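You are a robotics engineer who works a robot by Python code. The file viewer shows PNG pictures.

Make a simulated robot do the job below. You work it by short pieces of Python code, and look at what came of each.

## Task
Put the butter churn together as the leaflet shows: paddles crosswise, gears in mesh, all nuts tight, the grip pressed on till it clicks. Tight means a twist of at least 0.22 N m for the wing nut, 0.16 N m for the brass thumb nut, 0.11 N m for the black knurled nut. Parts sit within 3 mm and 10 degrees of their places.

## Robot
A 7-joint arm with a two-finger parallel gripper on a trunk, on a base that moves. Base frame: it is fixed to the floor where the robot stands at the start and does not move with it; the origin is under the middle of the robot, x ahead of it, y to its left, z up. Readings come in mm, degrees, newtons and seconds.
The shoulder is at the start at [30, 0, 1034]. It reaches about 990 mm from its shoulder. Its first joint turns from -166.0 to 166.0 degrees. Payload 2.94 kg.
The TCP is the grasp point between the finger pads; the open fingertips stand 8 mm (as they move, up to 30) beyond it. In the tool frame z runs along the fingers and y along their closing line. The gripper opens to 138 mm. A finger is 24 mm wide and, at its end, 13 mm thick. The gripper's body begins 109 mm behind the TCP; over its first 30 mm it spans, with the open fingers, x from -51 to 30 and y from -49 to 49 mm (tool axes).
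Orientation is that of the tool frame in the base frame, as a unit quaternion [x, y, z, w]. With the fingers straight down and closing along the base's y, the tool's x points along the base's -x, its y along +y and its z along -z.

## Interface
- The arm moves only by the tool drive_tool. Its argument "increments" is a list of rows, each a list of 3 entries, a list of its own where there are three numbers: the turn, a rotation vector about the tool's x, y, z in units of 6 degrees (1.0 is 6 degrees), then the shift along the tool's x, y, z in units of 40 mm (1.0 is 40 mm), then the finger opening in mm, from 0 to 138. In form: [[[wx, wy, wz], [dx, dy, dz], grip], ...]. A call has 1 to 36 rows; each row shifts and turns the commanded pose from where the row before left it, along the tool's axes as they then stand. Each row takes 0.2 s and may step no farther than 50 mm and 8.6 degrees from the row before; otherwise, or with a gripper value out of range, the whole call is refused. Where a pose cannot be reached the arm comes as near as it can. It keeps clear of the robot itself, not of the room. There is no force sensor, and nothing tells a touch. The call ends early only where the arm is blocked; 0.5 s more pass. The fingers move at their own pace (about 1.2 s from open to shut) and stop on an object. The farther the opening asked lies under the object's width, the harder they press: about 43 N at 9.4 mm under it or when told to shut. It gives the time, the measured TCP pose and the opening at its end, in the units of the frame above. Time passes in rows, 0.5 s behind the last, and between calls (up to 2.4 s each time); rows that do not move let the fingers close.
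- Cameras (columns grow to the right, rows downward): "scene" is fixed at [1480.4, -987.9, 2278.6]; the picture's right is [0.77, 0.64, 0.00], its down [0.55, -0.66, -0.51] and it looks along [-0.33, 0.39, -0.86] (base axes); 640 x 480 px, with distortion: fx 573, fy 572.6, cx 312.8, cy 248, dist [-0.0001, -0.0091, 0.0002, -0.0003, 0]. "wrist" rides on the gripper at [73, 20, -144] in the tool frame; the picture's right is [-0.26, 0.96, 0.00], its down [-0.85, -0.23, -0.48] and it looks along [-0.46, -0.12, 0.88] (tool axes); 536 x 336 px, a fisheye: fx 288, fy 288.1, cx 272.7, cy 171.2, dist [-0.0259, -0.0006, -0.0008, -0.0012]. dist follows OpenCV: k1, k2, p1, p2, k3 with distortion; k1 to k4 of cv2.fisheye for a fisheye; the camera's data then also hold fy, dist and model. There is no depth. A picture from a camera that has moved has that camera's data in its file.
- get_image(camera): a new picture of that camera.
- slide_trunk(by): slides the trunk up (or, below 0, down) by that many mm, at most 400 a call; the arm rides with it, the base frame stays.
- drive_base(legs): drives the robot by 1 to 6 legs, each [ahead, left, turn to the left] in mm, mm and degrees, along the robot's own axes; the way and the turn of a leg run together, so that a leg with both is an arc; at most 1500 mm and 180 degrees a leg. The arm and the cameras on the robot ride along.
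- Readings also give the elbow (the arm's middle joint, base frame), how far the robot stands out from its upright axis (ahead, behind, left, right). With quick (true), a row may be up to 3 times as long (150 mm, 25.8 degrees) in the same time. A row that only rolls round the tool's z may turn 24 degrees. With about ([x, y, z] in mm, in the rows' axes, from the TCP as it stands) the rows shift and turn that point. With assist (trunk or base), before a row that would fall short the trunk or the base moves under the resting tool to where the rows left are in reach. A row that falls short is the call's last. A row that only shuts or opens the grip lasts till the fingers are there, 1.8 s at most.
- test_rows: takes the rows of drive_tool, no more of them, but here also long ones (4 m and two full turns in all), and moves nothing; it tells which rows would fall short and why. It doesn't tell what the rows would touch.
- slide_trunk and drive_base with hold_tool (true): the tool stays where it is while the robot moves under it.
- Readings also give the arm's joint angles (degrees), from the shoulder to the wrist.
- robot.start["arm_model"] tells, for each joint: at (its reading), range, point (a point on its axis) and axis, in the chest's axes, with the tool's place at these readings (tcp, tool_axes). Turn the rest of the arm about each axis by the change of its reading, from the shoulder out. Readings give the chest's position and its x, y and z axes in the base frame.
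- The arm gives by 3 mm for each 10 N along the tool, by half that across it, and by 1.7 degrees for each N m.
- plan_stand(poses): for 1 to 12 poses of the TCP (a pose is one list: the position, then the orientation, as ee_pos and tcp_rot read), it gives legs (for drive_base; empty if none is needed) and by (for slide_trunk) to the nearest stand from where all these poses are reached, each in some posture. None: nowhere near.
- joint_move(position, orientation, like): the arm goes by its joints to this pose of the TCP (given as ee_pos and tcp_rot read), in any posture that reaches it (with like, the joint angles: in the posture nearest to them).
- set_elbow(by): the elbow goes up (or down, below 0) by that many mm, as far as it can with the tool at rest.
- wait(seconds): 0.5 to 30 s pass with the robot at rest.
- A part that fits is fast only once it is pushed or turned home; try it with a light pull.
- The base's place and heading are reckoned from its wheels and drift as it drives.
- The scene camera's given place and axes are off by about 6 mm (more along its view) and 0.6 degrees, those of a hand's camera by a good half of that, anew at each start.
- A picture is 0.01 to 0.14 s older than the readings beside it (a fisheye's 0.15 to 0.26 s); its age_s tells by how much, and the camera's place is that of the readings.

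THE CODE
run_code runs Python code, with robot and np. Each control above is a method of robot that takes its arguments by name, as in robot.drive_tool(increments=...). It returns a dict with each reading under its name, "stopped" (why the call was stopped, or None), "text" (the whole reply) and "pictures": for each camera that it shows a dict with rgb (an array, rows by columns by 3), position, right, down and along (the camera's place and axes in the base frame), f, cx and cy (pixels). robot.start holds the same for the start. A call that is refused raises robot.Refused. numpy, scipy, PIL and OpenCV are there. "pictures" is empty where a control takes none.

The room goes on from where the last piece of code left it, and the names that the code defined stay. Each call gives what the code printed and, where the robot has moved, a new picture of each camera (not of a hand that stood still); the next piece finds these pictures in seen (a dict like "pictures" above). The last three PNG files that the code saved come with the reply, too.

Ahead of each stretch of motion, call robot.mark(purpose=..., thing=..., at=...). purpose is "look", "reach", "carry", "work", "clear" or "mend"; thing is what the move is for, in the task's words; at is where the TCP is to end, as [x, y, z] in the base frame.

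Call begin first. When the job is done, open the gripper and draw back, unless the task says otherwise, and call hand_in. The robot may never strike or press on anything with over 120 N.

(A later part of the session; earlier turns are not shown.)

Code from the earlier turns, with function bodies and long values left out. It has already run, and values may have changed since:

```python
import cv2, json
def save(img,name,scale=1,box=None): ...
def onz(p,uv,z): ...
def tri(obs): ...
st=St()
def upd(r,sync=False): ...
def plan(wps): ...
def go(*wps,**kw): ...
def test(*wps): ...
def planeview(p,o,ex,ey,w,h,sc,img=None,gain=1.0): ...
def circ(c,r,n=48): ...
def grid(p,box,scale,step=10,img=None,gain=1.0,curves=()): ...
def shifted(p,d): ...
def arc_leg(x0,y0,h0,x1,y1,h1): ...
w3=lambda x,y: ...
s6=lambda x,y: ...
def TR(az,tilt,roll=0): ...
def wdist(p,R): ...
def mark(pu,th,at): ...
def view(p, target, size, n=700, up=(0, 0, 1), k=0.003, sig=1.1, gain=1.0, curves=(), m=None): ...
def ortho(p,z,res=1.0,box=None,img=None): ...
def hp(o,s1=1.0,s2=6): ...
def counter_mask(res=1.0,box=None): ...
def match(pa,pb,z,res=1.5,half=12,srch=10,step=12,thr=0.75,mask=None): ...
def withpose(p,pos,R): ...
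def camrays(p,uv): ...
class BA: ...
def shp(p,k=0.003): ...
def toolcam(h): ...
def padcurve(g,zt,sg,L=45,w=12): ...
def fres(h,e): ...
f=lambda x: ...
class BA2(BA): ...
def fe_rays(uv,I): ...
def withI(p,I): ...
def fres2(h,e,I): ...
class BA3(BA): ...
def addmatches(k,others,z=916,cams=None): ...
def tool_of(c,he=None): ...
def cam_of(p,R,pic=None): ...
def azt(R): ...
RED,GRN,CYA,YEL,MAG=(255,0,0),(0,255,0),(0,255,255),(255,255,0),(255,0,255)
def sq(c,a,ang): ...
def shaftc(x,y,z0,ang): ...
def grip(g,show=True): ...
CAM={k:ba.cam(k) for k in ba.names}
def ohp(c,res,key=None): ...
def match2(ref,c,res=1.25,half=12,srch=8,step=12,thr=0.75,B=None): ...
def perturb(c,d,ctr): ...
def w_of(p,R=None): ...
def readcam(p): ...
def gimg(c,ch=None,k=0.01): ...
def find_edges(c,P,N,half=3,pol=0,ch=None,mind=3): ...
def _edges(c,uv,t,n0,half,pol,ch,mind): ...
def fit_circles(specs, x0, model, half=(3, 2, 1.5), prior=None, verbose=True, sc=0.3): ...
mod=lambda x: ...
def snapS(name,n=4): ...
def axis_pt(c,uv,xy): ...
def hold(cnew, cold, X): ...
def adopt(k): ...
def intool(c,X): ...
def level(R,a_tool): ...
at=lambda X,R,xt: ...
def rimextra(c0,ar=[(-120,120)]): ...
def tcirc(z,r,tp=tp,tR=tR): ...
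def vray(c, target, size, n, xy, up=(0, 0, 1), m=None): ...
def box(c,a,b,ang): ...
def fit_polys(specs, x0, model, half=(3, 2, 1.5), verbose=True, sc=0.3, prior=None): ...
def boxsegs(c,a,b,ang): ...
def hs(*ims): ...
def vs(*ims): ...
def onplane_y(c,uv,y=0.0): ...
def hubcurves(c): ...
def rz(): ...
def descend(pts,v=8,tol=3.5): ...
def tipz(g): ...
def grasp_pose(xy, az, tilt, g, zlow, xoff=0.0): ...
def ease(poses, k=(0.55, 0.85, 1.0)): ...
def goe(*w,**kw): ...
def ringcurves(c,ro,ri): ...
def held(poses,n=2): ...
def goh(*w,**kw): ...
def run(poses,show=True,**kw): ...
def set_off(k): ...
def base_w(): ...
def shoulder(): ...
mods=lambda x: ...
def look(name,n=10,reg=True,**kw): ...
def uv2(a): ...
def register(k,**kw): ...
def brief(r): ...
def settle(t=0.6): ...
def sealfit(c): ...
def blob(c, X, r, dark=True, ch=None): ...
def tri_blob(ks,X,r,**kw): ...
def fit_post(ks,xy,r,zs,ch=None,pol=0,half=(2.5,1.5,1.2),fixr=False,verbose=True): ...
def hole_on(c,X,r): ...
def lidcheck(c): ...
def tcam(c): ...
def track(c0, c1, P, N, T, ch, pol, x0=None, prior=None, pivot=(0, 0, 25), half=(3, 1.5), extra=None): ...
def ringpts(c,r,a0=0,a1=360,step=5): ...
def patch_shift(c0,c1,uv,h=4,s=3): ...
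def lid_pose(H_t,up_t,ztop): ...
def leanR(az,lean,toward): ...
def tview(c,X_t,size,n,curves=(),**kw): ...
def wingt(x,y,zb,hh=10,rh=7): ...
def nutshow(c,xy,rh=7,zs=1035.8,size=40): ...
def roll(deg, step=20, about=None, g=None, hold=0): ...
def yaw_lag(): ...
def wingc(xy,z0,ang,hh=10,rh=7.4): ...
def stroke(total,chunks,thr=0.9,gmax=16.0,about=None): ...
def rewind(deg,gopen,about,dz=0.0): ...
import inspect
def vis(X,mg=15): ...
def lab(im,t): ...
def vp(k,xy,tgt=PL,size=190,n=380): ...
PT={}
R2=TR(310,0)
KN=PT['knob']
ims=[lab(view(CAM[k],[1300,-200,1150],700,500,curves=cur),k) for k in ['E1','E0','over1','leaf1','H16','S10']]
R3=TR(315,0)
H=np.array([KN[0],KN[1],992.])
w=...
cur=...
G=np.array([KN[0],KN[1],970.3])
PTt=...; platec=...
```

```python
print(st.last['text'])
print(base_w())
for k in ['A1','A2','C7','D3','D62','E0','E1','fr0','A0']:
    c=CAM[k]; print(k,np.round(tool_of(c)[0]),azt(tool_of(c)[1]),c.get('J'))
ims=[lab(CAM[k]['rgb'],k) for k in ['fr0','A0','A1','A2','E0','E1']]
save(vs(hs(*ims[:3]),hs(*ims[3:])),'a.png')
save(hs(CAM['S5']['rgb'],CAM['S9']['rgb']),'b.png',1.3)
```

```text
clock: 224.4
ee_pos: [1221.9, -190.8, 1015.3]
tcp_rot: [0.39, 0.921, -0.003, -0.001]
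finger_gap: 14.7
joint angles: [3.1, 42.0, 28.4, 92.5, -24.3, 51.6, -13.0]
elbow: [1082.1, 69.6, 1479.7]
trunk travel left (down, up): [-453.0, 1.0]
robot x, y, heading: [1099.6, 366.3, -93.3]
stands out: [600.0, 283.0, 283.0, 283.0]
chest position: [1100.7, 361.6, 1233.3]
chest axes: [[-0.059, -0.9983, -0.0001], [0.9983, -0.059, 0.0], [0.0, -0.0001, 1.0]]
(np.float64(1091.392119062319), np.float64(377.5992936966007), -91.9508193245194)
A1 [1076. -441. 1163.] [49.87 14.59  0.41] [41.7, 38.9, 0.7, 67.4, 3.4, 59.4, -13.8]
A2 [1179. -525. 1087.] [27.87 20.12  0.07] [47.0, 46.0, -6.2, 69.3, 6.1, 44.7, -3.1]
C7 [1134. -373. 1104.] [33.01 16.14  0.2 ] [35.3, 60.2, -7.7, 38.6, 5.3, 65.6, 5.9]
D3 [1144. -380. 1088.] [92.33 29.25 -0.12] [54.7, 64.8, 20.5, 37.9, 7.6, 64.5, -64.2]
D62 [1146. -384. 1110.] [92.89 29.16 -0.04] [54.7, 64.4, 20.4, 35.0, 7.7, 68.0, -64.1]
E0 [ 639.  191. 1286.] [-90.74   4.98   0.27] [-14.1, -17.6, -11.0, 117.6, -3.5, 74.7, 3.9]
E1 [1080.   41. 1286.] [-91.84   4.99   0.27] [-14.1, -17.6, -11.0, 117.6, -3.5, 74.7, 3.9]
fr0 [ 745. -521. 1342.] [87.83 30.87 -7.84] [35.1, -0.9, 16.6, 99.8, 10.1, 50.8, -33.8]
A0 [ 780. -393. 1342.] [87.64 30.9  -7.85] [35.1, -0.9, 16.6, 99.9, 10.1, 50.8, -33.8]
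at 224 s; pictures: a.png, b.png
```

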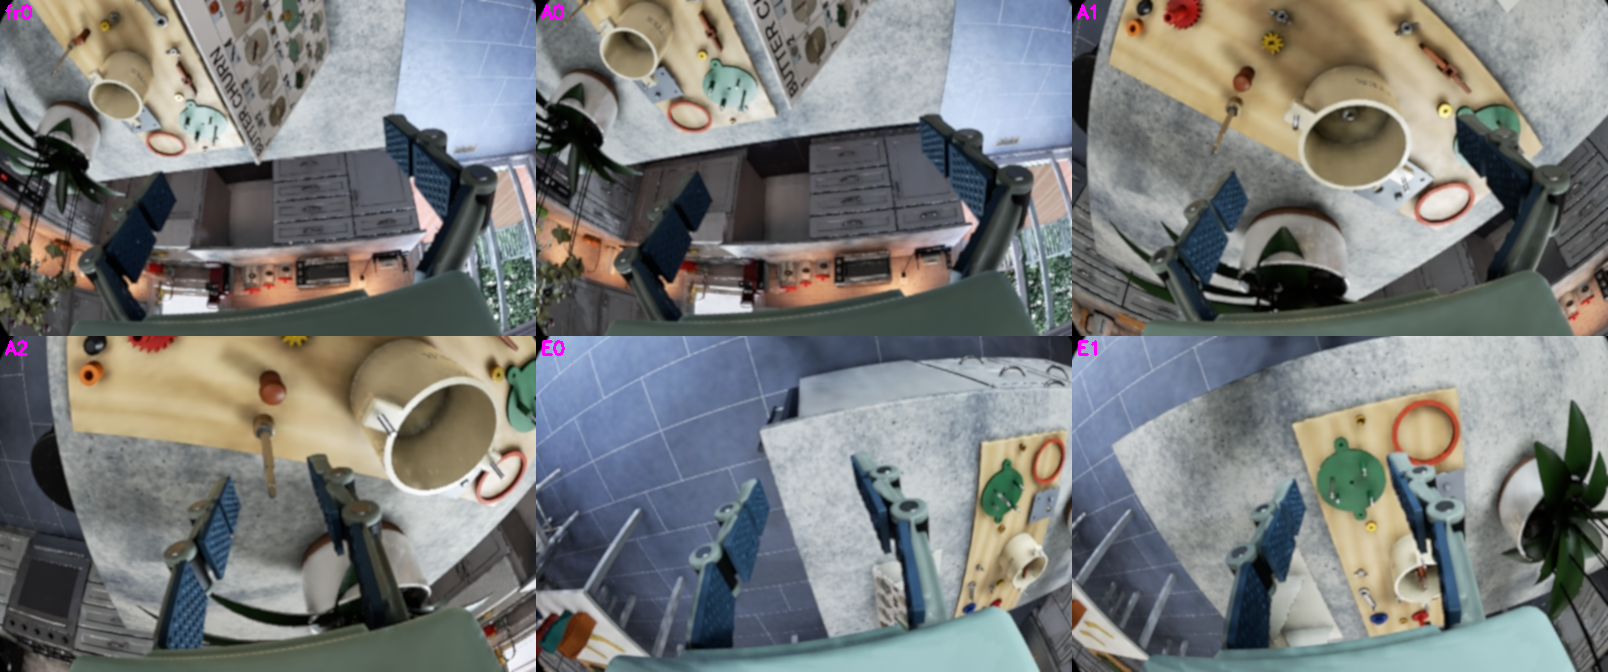

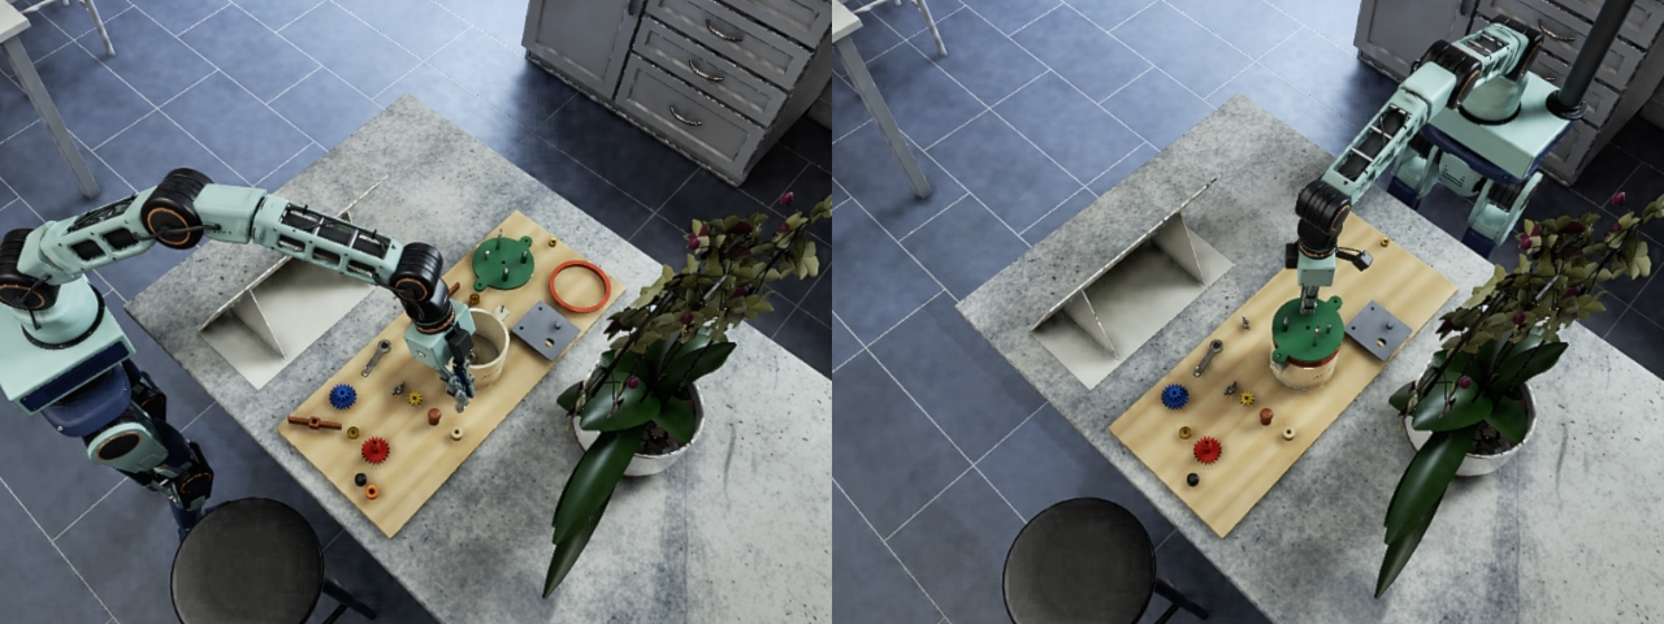

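```python
adopt('I4')
w=[dict(p=[1170,-90,1130],R=TR(-50,0)),dict(p=[1090,42,1280],R=TR(-60,0))]
if test(*w):
    goe(*w)
    x,y,h=base_w()
    way=[(x,y,h),(650,490,-94),(190,10,0),(175,-760,0),(535,-985,79)]
    legs=[arc_leg(*a,*b) for a,b in zip(way[:-1],way[1:])]; print(np.round(legs))
    r=upd(robot.drive_base(legs=legs)); print(r['text'])
    st.p,st.R=w_of(st.mp,st.mR); settle(0.6)
    print(base_w())
    look('J0',refs=('S','A0','fr0','over1','E0','E1'),sig=(1.5,25),srch=30); c=CAM['J0']; print(tool_of(c)[0],azt(tool_of(c)[1]))
    save(tview(c,[0,-20,30],170,700,curves=platec(PTt)),'a.png')
```

```text
every row is in reach
t 228.0 pos [1092.7   46.3 1279.9] err [ 2.7  4.3 -0.1] rot err [-0.1   0.06  0.01] gap 14.7 J [-12.6, -13.8, -8.3, 115.6, -2.1, 78.0, -27.1] stop None
[[ -89. -447.   -2.]
 [  42. -745.   94.]
 [ -15. -770.    0.]
 [ 146. -436.   79.]]
clock: 252.7
ee_pos: [553.8, 71.3, 1279.1]
tcp_rot: [0.008, 1.0, 0.0, 0.002]
finger_gap: 14.7
joint angles: [-20.0, -14.2, -14.4, 115.6, -3.6, 78.1, -25.3]
elbow: [239.8, 227.6, 1588.8]
trunk travel left (down, up): [-453.0, 1.0]
robot x, y, heading: [272.0, 240.6, -32.9]
stands out: [380.0, 283.0, 283.0, 283.0]
chest position: [272.0, 239.9, 1232.5]
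chest axes: [[0.8374, -0.5466, 0.0], [0.5466, 0.8374, 0.0001], [0.0, -0.0001, 1.0]]
stopped in leg 2: the robot was blocked; the commanded pose is now the measured one
(np.float64(266.9835770643141), np.float64(232.34793955239985), -31.550819324519402)
J0 n 770 med px 0.14 tool [ 549.52   74.77 1279.63] [-0.6   0.09 -0.03] d [ 0.05 -0.09 -1.01 -3.55  6.14 -0.1 ] sd [0.04 0.05 0.02 0.38 0.26 0.43] vs cmd 
   true - cmd [-3.17  4.94  0.53] [-0.03  0.14 -1.03]
[ 549.52   74.77 1279.63] [-0.6   0.09 -0.03]
at 253 s; pictures: scene, wrist, a.png
```

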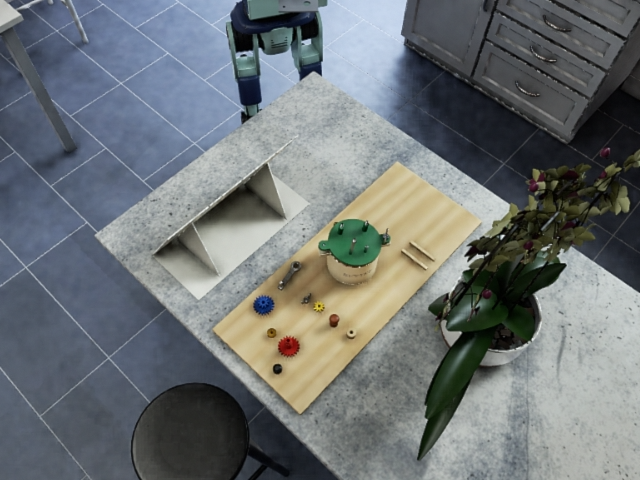

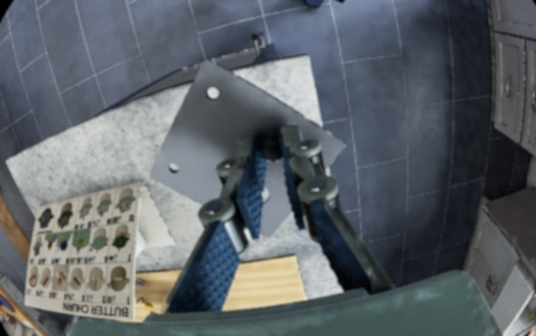

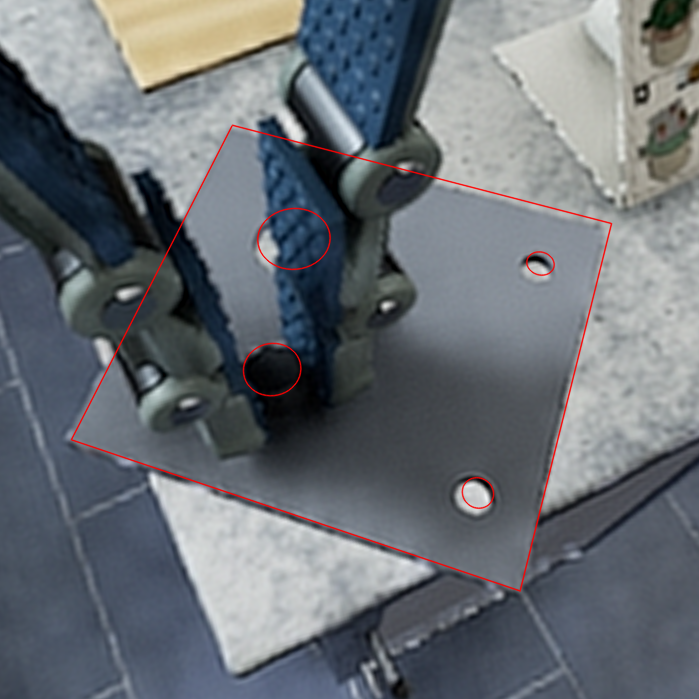

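```python
set_off('J0'); print(base_w())
c=CAM['J0']; snapS('S11')
print('corner',onz(c,[310,56],913.6),onz(CAM['S11'],[317,71],913.6),onz(CAM['S11'],[95,236],913.6))
x,y,h=base_w()
cur=[(circ([x,y,0],283,96),GRN),(circ([x,y,150],283,96),CYA),(circ([x,y,300],283,96),YEL)]
save(grid(c,(100,0,420,130),4,20,img=shp(c),gain=1.6,curves=cur),'a.png')
save(grid(CAM['S11'],(140,0,420,200),4,20,gain=1.6,curves=cur),'b.png')
c=CAM['E0']; save(grid(c,(180,20,420,160),5,20,img=shp(c),gain=1.4,curves=cur),'c.png')
```

```text
OFF [array([ 0.08, 11.02,  0.  ]), 0.6176126632889365]
(np.float64(265.5498209263093), np.float64(242.12743700414214), -32.28238733671106)
corner [540.69 144.33 913.6 ] [550.02 145.42 913.6 ] [ 503.93 -744.91  913.6 ]
at 253 s; pictures: a.png, b.png, c.png
```

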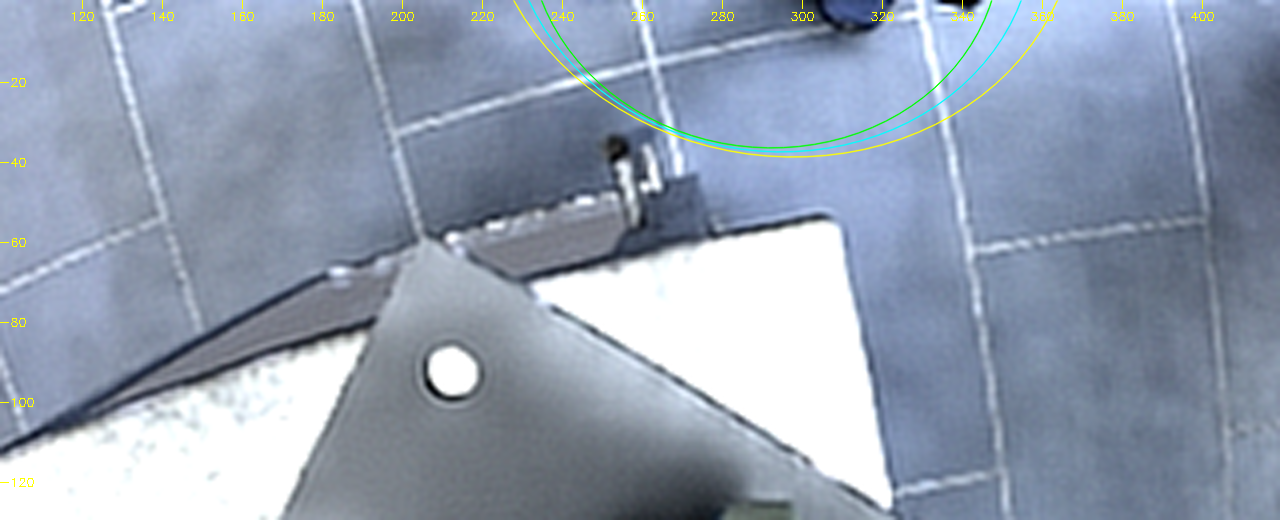

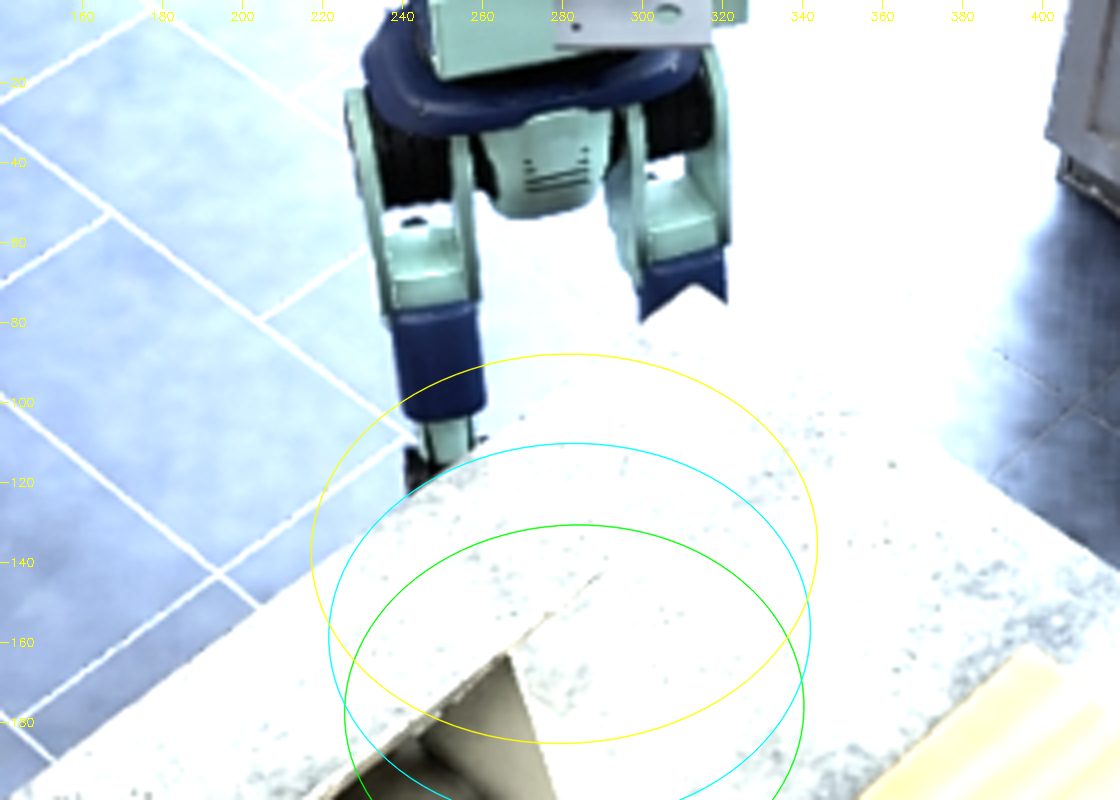

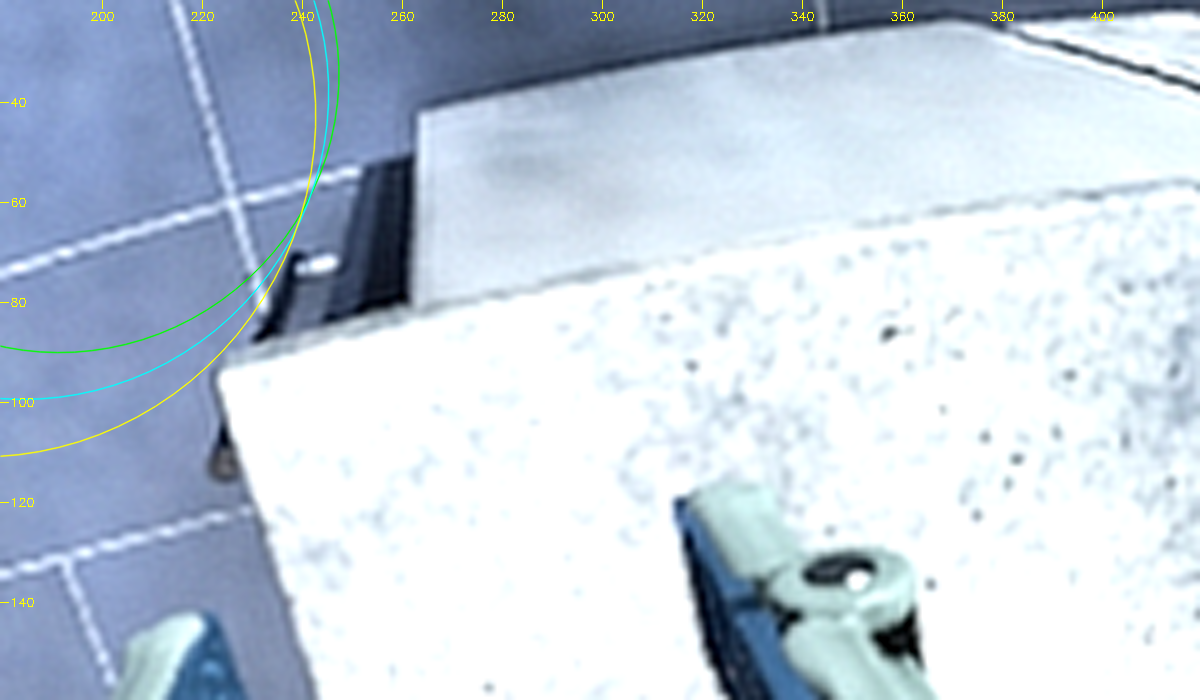

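```python
J,E=CAM['J0'],CAM['E0']
for nm,a,b in [('bar end',(254,36),(238,70)),('bar end2',(254,36),(225,113)),('post',(262,37),(246,72)),('corner',(273,43),(252,53)),('corner2',(273,43),(263,42))]:
    X,e=tri([(J,np.array(a,float)),(E,np.array(b,float))]); print(nm,np.round(X),np.round(np.linalg.norm(e,axis=1),1),'dist to base',round(np.hypot(X[0]-x,X[1]-y)))
for k in ['W0','over1','leaf1']: print(k,np.round(CAM[k]['position']),np.round(CAM[k]['along'],2))
save(CAM['W0']['rgb'],'a.png',2.5)
save(view(J,[500,0,500],700,900,gain=1.5,up=(1,0,0)),'b.png')
save(grid(CAM['S'],(60,40,360,300),4,20,gain=1.0),'c.png')
```

```text
bar end [477.  22. 185.] [3.8 3.7] dist to base 305
bar end2 [484.  46. 736.] [0.9 0.8] dist to base 293
post [504.  39. 271.] [1.7 1.7] dist to base 313
corner [541.  76. 101.] [0.4 0.4] dist to base 322
corner2 [ 574.   61. -379.] [1.6 1.7] dist to base 358
W0 [ 276. -346. 1386.] [ 0.46 -0.12 -0.88]
over1 [ 556. -466. 1425.] [ 0.86 -0.06 -0.5 ]
leaf1 [ 554. -467. 1227.] [ 0.86 -0.06 -0.51]
at 253 s; pictures: a.png, b.png, c.png
```

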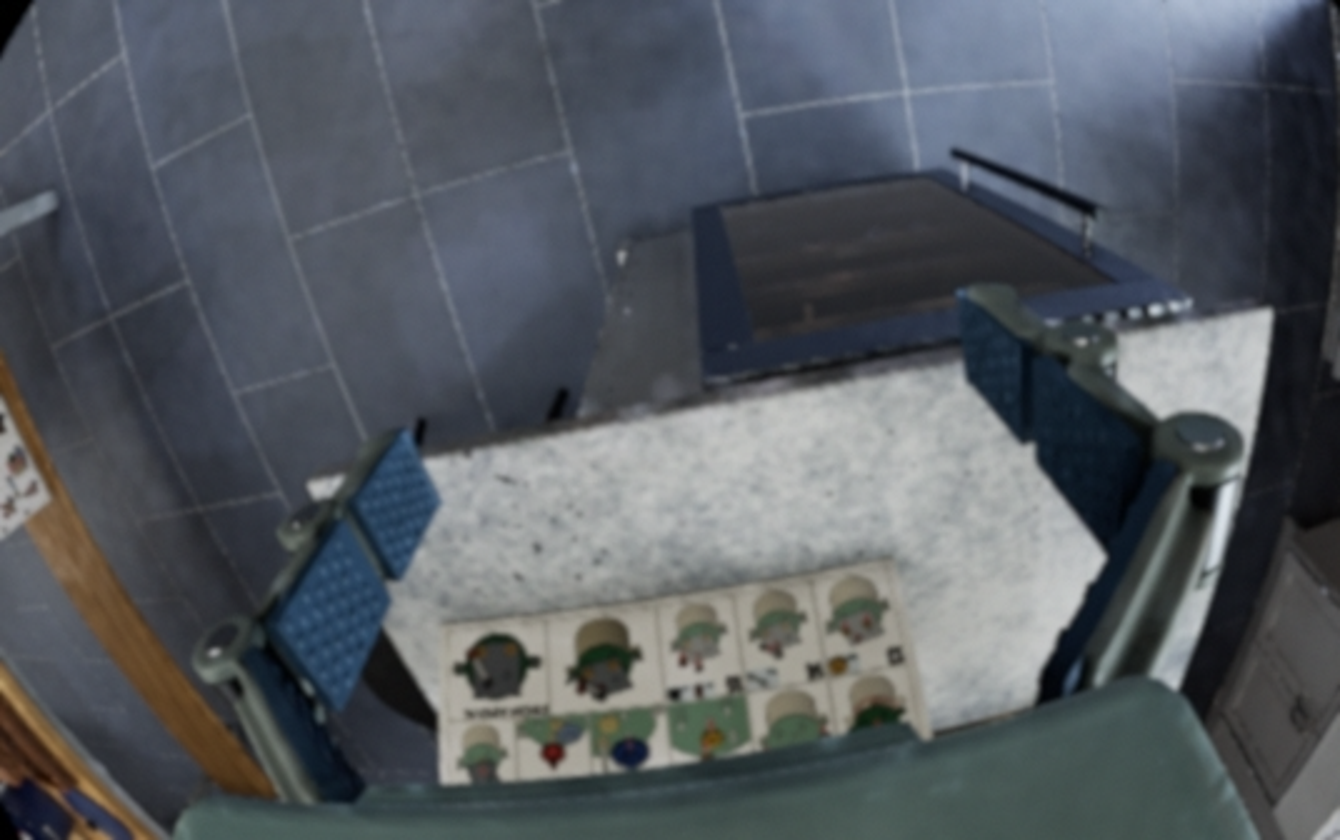

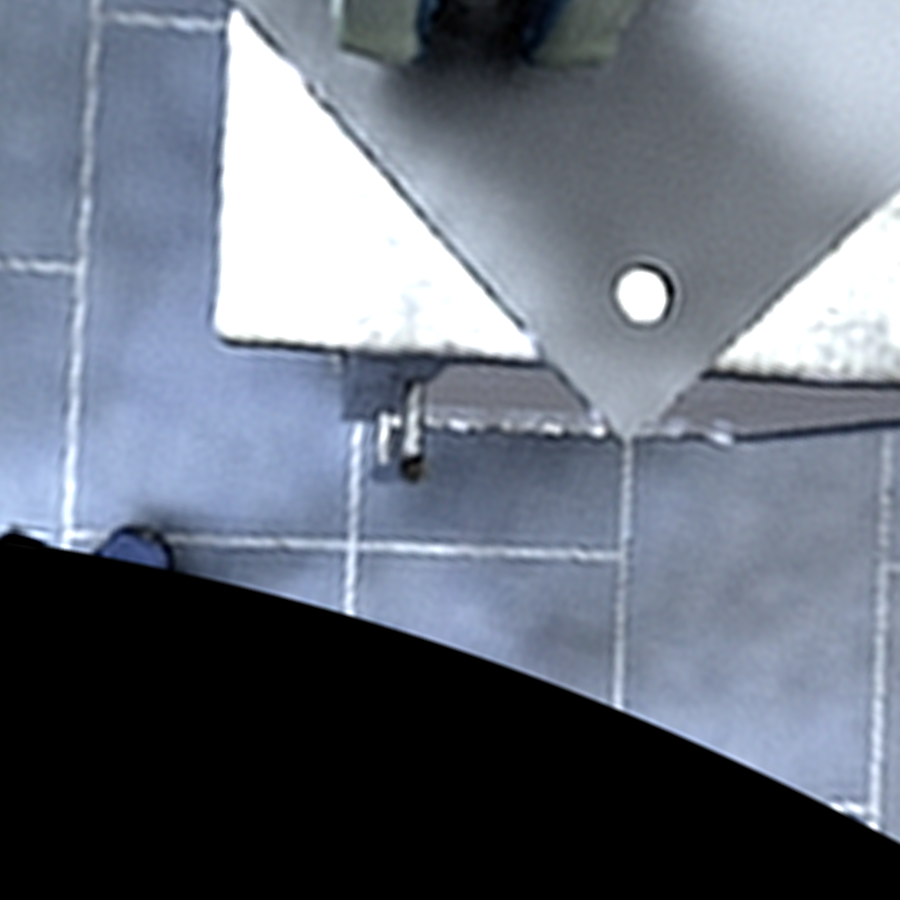

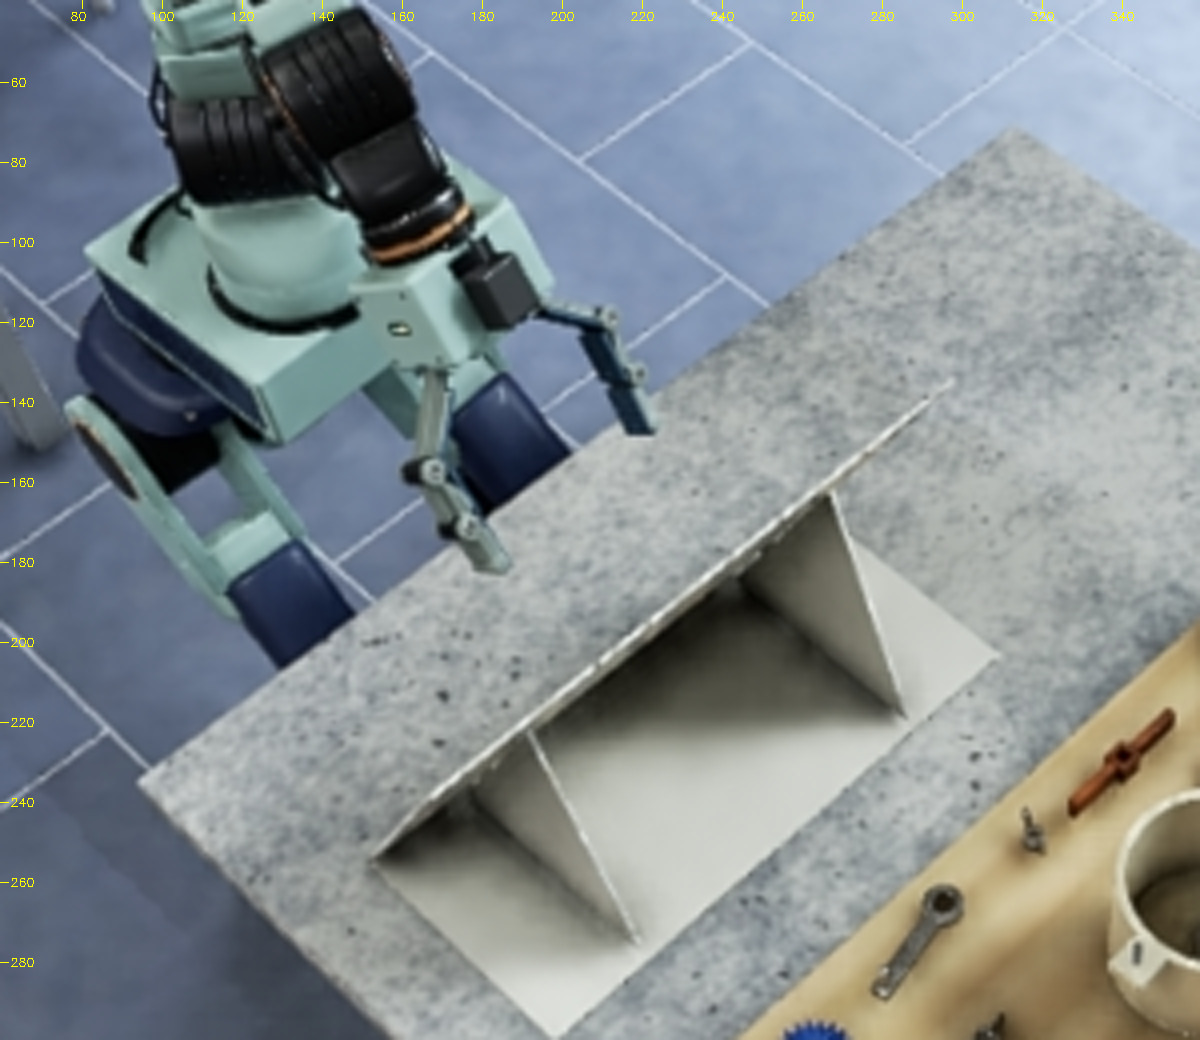

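```python
leg=onz(CAM['S11'],[70,149],0); top=onz(CAM['S11'],[22,17],750); print('table leg',leg,'top corner',top)
x,y,h=base_w()
if leg[0]<-220:
    mark('carry','grey plate',[1225,-640,975])
    way=[(x,y,h),(160,120,-8),(155,-770,0),(535,-990,79)]
    legs=[arc_leg(*a,*b) for a,b in zip(way[:-1],way[1:])]; print(np.round(legs))
    r=upd(robot.drive_base(legs=legs)); print(r['text'])
    st.p,st.R=w_of(st.mp,st.mR); settle(0.6)
    print(base_w())
    look('J1',refs=('S','A0','fr0','over1','E0','E1','J0','W0'),sig=(1.5,25),srch=30); c=CAM['J1']; print(tool_of(c)[0],azt(tool_of(c)[1]))
    save(tview(c,[0,-20,30],170,700,curves=platec(PTt)),'a.png')
```

```text
table leg [-654.66 -347.08    0.  ] top corner [-638.56 -263.93  750.  ]
[[ -57. -152.   24.]
 [  57. -889.    8.]
 [ 166. -446.   79.]]
clock: 266.8
ee_pos: [580.8, -650.5, 1279.0]
tcp_rot: [0.83, -0.558, 0.001, -0.001]
finger_gap: 14.7
joint angles: [-20.0, -14.1, -14.4, 115.6, -3.6, 78.1, -25.3]
elbow: [557.7, -1002.1, 1589.8]
trunk travel left (down, up): [-453.0, 1.0]
robot x, y, heading: [533.7, -976.6, 80.2]
stands out: [380.0, 283.0, 283.0, 283.0]
chest position: [536.4, -975.2, 1232.6]
chest axes: [[0.1737, 0.9848, -0.0003], [-0.9848, 0.1737, 0.0003], [0.0003, 0.0002, 1.0]]
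cut short: leg 3
(np.float64(540.0550349200181), np.float64(-972.1841735350424), 80.71761266328893)
J1 n 443 med px 0.17 tool [ 582.51 -642.15 1280.21] [111.75   0.01   0.02] d [ 0.08  0.06 -0.99 -0.62  3.18  1.63] sd [0.04 0.03 0.01 0.23 0.27 0.41] vs cmd 
   true - cmd [-1.43  3.34  1.21] [-0.03  0.18 -1.04]
[ 582.51 -642.15 1280.21] [111.75   0.01   0.02]
at 267 s; pictures: scene, wrist, a.png
```

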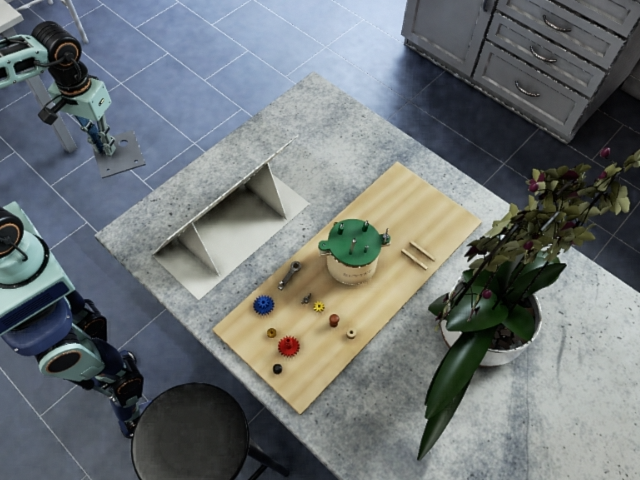

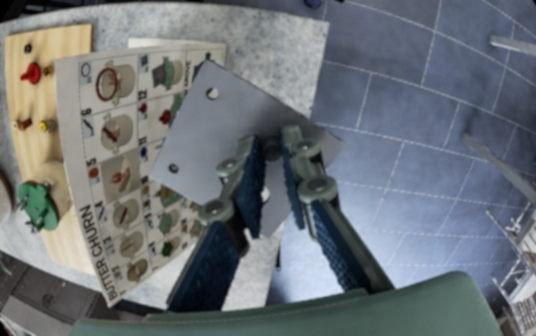

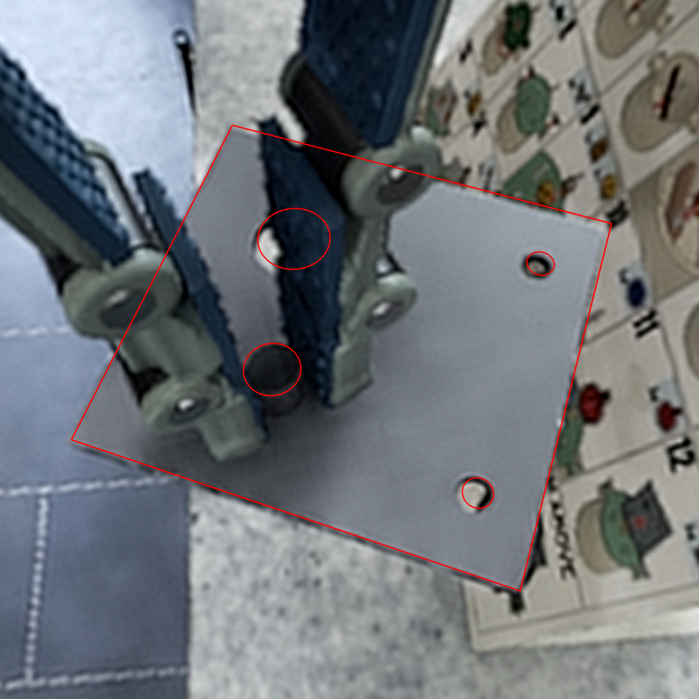

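```python
set_off('J1'); print(base_w())
W=CAM['W0']
print(onz(W,np.array([422,420])/2.5-.3,0),onz(W,np.array([564,392])/2.5-.3,0))
snapS('S12'); S=CAM['S12']
print('counter',[np.round(onz(S,uv,913.6)) for uv in [(95,236),(170,315),(335,478)]])
x,y,h=base_w()
cur=[(circ([x,y,0],283,96),GRN),(circ([569,-866,0],283,96),CYA),(circ([569,-866,300],283,96),YEL),(circ([850,-764,0],12),RED),(circ([830,-1110,0],12),RED)]
save(grid(S,(0,200,340,480),4,20,gain=1.8,curves=cur),'a.png')
save(grid(W,(120,100,300,260),6,20,img=shp(W),gain=1.8,curves=cur),'b.png')
print(vis([850,-764,50])[:30])
```

```text
OFF [array([2.99, 7.23, 0.  ]), -0.09737702892762756]
(np.float64(535.3573618867573), np.float64(-968.4419758477892), 80.00262297107237)
[  836.45 -1108.05     0.  ] [ 855.89 -761.42    0.  ]
counter [array([ 504., -745.,  914.]), array([ 836., -769.,  914.]), array([1407., -794.,  914.])]
Traceback (most recent call last):
  File "code110", line 9, in <module>
    save(grid(W,(120,100,300,260),6,20,img=shp(W),gain=1.8,curves=cur),'b.png')
                                           ~~~^^^
  File "code28", line 4, in shp
    if key not in p: p[key]=sharpen(p['f32'],1.1,k)
                                    ~^^^^^^^
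KeyError: 'f32'
at 267 s; pictures: a.png
```

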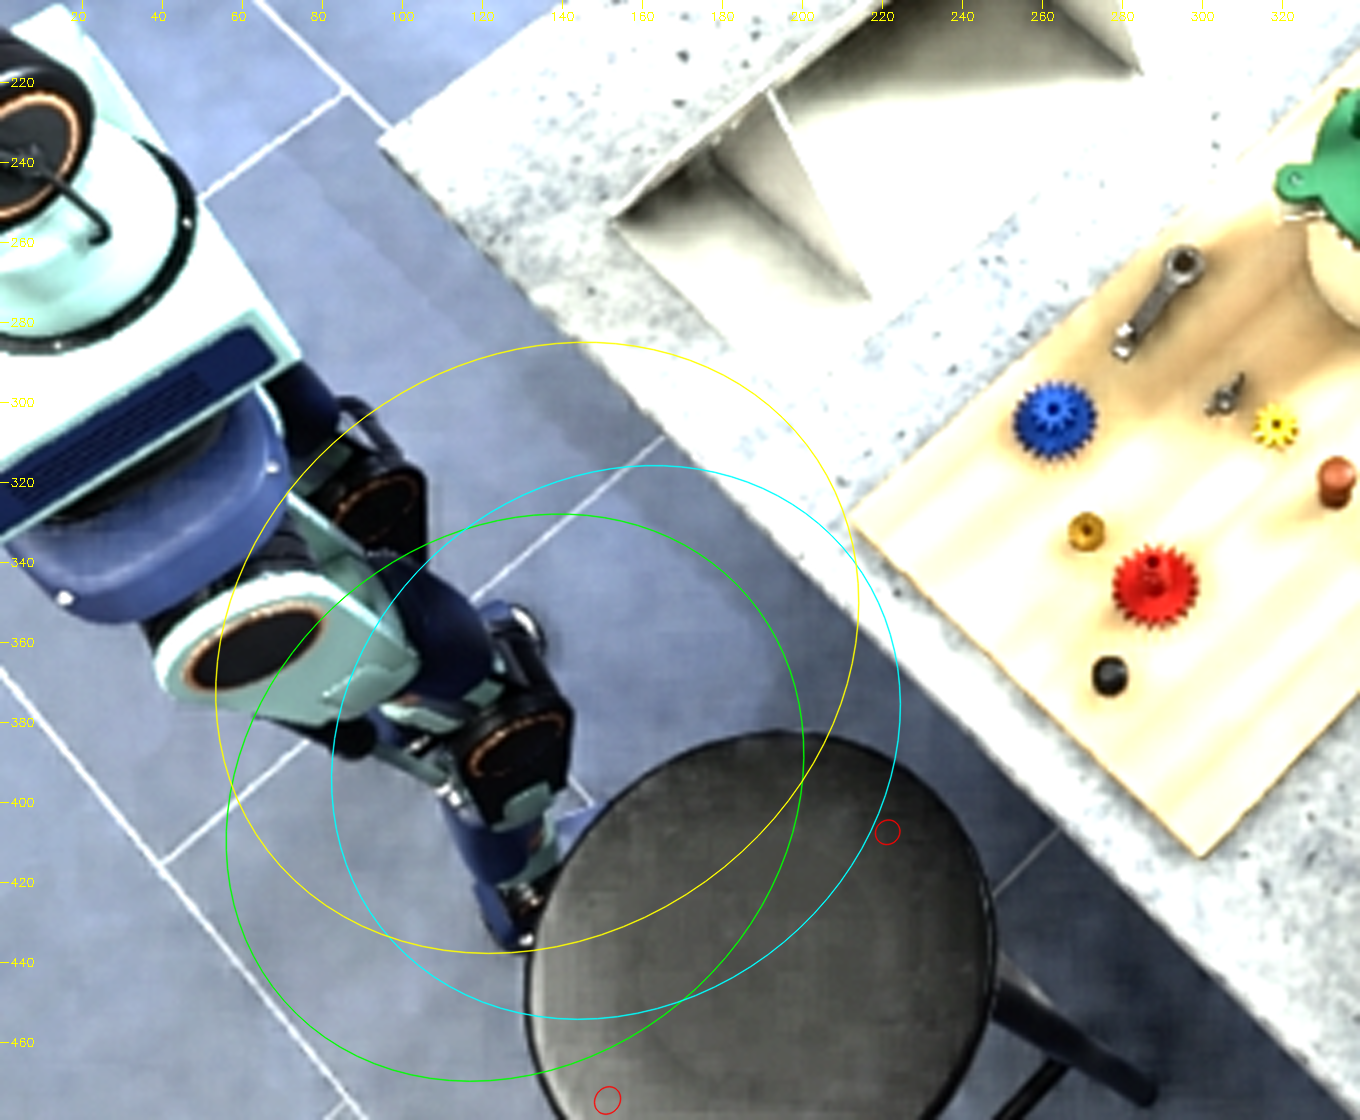

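```python
x,y,h=base_w()
r=upd(robot.drive_base(legs=[arc_leg(x,y,h,563,-868,86)])); print(r['text']); print(base_w(),shoulder())
st.p,st.R=w_of(st.mp,st.mR); print(st.p,azt(st.R))
if r['stopped'] is None:
    R4=TR(-45,0); PD=np.array([1003,-674,963.])
    w=[dict(p=[800,-640,1270],R=TR(60,0)),dict(p=[965,-675,1240],R=TR(20,0)),dict(p=PD+[0,0,170],R=TR(-10,0)),dict(p=PD+[0,0,40],R=R4),dict(p=PD+[0,0,18],v=22)]
    print(len(plan(w)))
    if test(*w):
        mark('carry','grey plate',PD); go(*w); settle(0.6); look('J2'); c=CAM['J2']; print(tool_of(c)[0],azt(tool_of(c)[1]))
```

```text
clock: 268.9
ee_pos: [574.3, -547.5, 1279.7]
tcp_rot: [0.858, -0.514, 0.001, -0.001]
finger_gap: 14.7
joint angles: [-20.0, -14.2, -14.3, 115.6, -3.6, 78.1, -25.3]
elbow: [587.3, -894.8, 1592.5]
trunk travel left (down, up): [-453.0, 1.0]
robot x, y, heading: [560.6, -872.8, 85.9]
stands out: [380.0, 283.0, 283.0, 283.0]
chest position: [562.3, -876.0, 1232.2]
chest axes: [[0.0698, 0.9976, -0.0003], [-0.9976, 0.0698, 0.0], [0.0, 0.0004, 1.0]]
(np.float64(562.7339057397385), np.float64(-864.5883536352451), 85.80262297107238) [ 566.57 -837.87 1232.19]
[ 576.99 -539.31 1279.7 ] [118.05  -0.04  -0.16]
24
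every row is in reach
t 274.1 pos [1001.2 -675.8  980.7] err [-1.8 -1.8 -0.3] rot err [-0.04 -0.11 -0.13] gap 14.7 J [27.6, 45.2, -49.2, 109.9, 46.4, 47.5, 28.7] stop None
J2 n 407 med px 0.14 tool [1001.09 -677.37  980.1 ] [-45.32   0.21  -0.14] d [-0.02 -0.07 -0.28  0.54 -1.57  1.43] sd [0.09 0.03 0.02 0.22 0.22 0.19] vs cmd 
   true - cmd [-1.91 -3.37 -0.9 ] [-0.25 -0.05 -0.32]
[1001.09 -677.37  980.1 ] [-45.32   0.21  -0.14]
at 275 s; pictures: scene, wrist
```

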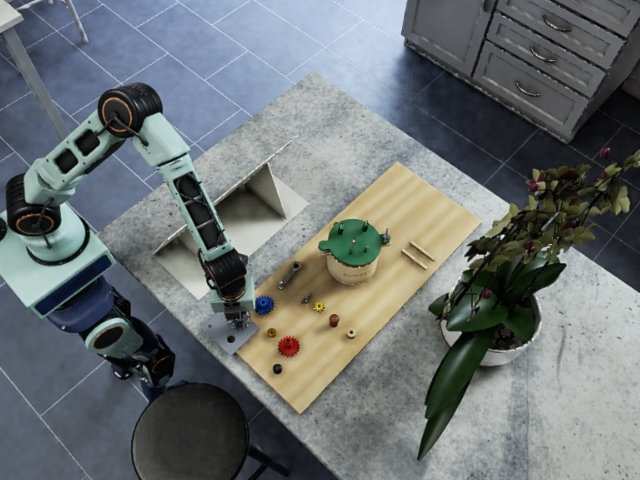

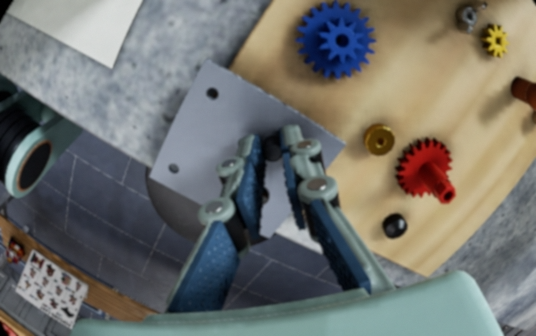

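```python
set_off('J2'); print(st.last['elbow'],shoulder())
c=CAM['J2']; tp,tR=tool_of(c)
def topv(c,ctr,z,size,sc,curves=(),gain=1.0):
    im=planeview(c,[ctr[0],ctr[1],z],[1,0,0],[0,-1,0],size,size,sc,shp(c) if c['model']=='fisheye' else None,gain).copy()
    for P,col in curves:
        P=np.array(P,float).reshape(-1,3); uv=np.c_[(P[:,0]-ctr[0])*sc+im.shape[1]/2-.5,-(P[:,1]-ctr[1])*sc+im.shape[0]/2-.5]
        cv2.polylines(im,[np.round(uv*16).astype(np.int32)],False,col,1,cv2.LINE_AA,4)
    return im
Pw={k:tp+tR.apply(v) for k,v in PTt.items()}
com=np.mean([Pw[k] for k in Pw if k[0]=='c'],0); print(com)
cur=platec(Pw)+[(circ(com,2),GRN)]
save(hs(topv(CAM['S12'],(1020,-660),927,260,3,cur),topv(c,(1020,-660),927,260,3,cur)),'a.png')
```

```text
OFF [array([3.5 , 5.67, 0.  ]), -0.09354033028909592]
[729.1, -626.4, 1471.8] [ 567.31 -839.26 1232.6 ]
[ 987.04 -699.27  948.24]
at 275 s; pictures: a.png
```

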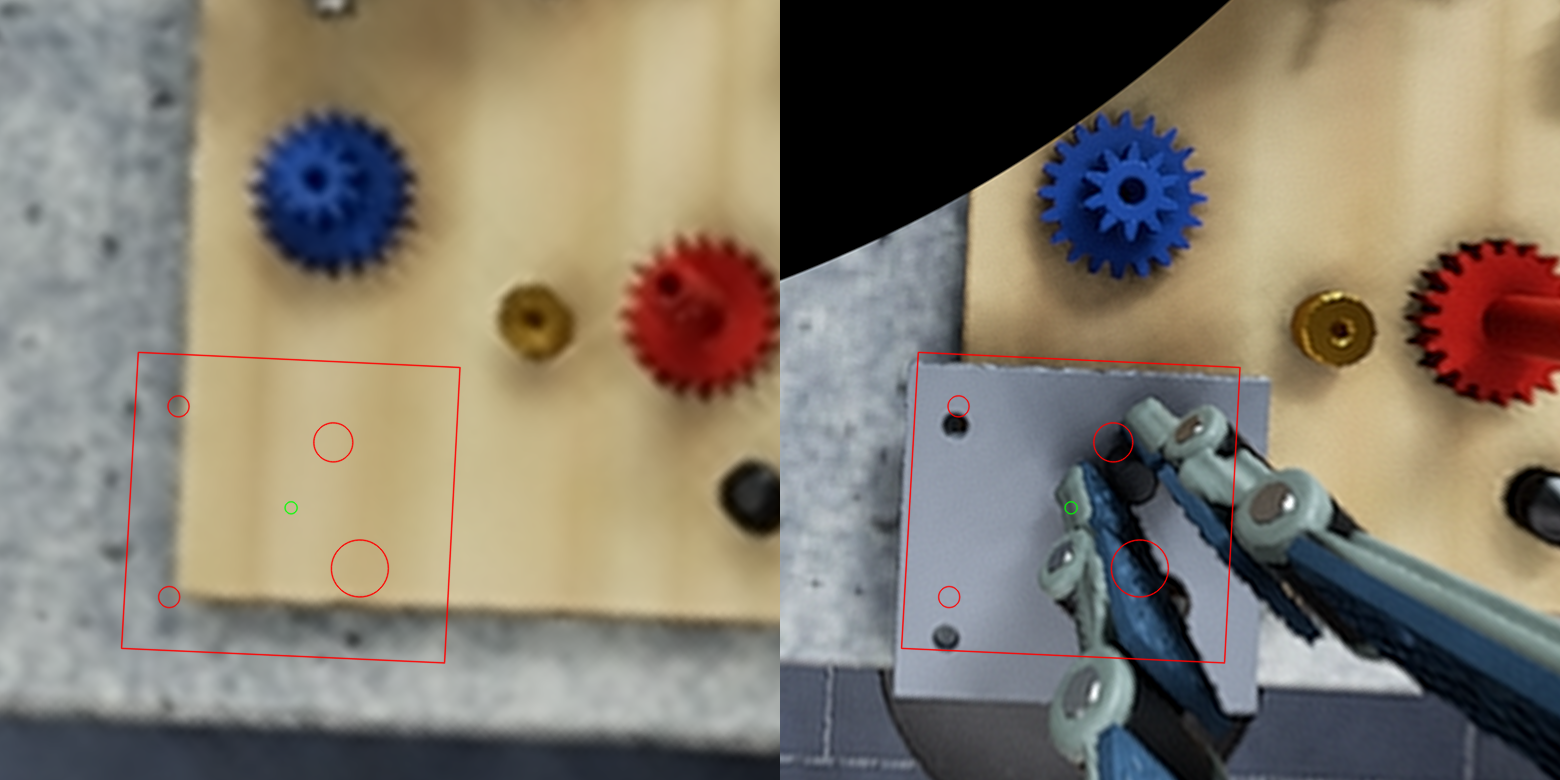

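```python
WN=np.array([1068,-510,937.])
ks=[v[1] for v in vis(WN)][:10]+['J2']; print(vis(WN)[:12])
ims=[lab(view(CAM[k],WN,70,300),k) for k in ks]+[lab(view(CAM['S12'],WN,70,300),'S12')]
save(vs(hs(*ims[:4]),hs(*ims[4:8]),hs(*ims[8:12])),'a.png')
PCn=np.array([1095,-352,1040.])
ims=[lab(view(CAM[k],PCn,220,500),k) for k in ['H16','I3','I4','J1','S12','H15']]
save(vs(hs(*ims[:3]),hs(*ims[3:])),'b.png')
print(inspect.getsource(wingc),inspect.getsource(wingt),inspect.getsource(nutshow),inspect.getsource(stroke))
```

```text
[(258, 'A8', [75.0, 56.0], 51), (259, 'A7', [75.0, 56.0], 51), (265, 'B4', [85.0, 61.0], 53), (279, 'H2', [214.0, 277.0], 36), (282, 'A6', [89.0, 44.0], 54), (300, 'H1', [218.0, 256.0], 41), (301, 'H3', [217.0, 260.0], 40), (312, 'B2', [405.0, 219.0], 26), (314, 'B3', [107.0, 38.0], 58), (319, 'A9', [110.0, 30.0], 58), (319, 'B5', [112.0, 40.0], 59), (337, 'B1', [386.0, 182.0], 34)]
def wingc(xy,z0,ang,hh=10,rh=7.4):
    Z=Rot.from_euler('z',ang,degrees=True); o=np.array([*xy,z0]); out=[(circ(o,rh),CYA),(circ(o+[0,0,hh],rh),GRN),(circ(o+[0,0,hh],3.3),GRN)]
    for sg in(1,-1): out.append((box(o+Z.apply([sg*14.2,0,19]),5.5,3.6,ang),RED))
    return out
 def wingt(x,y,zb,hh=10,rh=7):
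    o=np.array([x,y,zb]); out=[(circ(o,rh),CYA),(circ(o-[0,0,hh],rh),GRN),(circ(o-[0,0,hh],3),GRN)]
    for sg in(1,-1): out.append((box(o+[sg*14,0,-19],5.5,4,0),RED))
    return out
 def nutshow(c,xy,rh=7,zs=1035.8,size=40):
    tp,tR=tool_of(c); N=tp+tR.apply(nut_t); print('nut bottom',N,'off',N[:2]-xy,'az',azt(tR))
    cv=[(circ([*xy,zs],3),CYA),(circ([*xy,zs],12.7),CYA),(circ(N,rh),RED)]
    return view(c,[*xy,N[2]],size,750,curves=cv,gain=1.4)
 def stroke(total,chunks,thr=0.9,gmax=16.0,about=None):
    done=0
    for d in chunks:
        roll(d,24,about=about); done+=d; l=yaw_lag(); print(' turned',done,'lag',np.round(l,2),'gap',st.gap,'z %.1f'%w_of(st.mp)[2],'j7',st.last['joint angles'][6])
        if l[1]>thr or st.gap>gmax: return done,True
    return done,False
at 275 s; pictures: a.png, b.png
```

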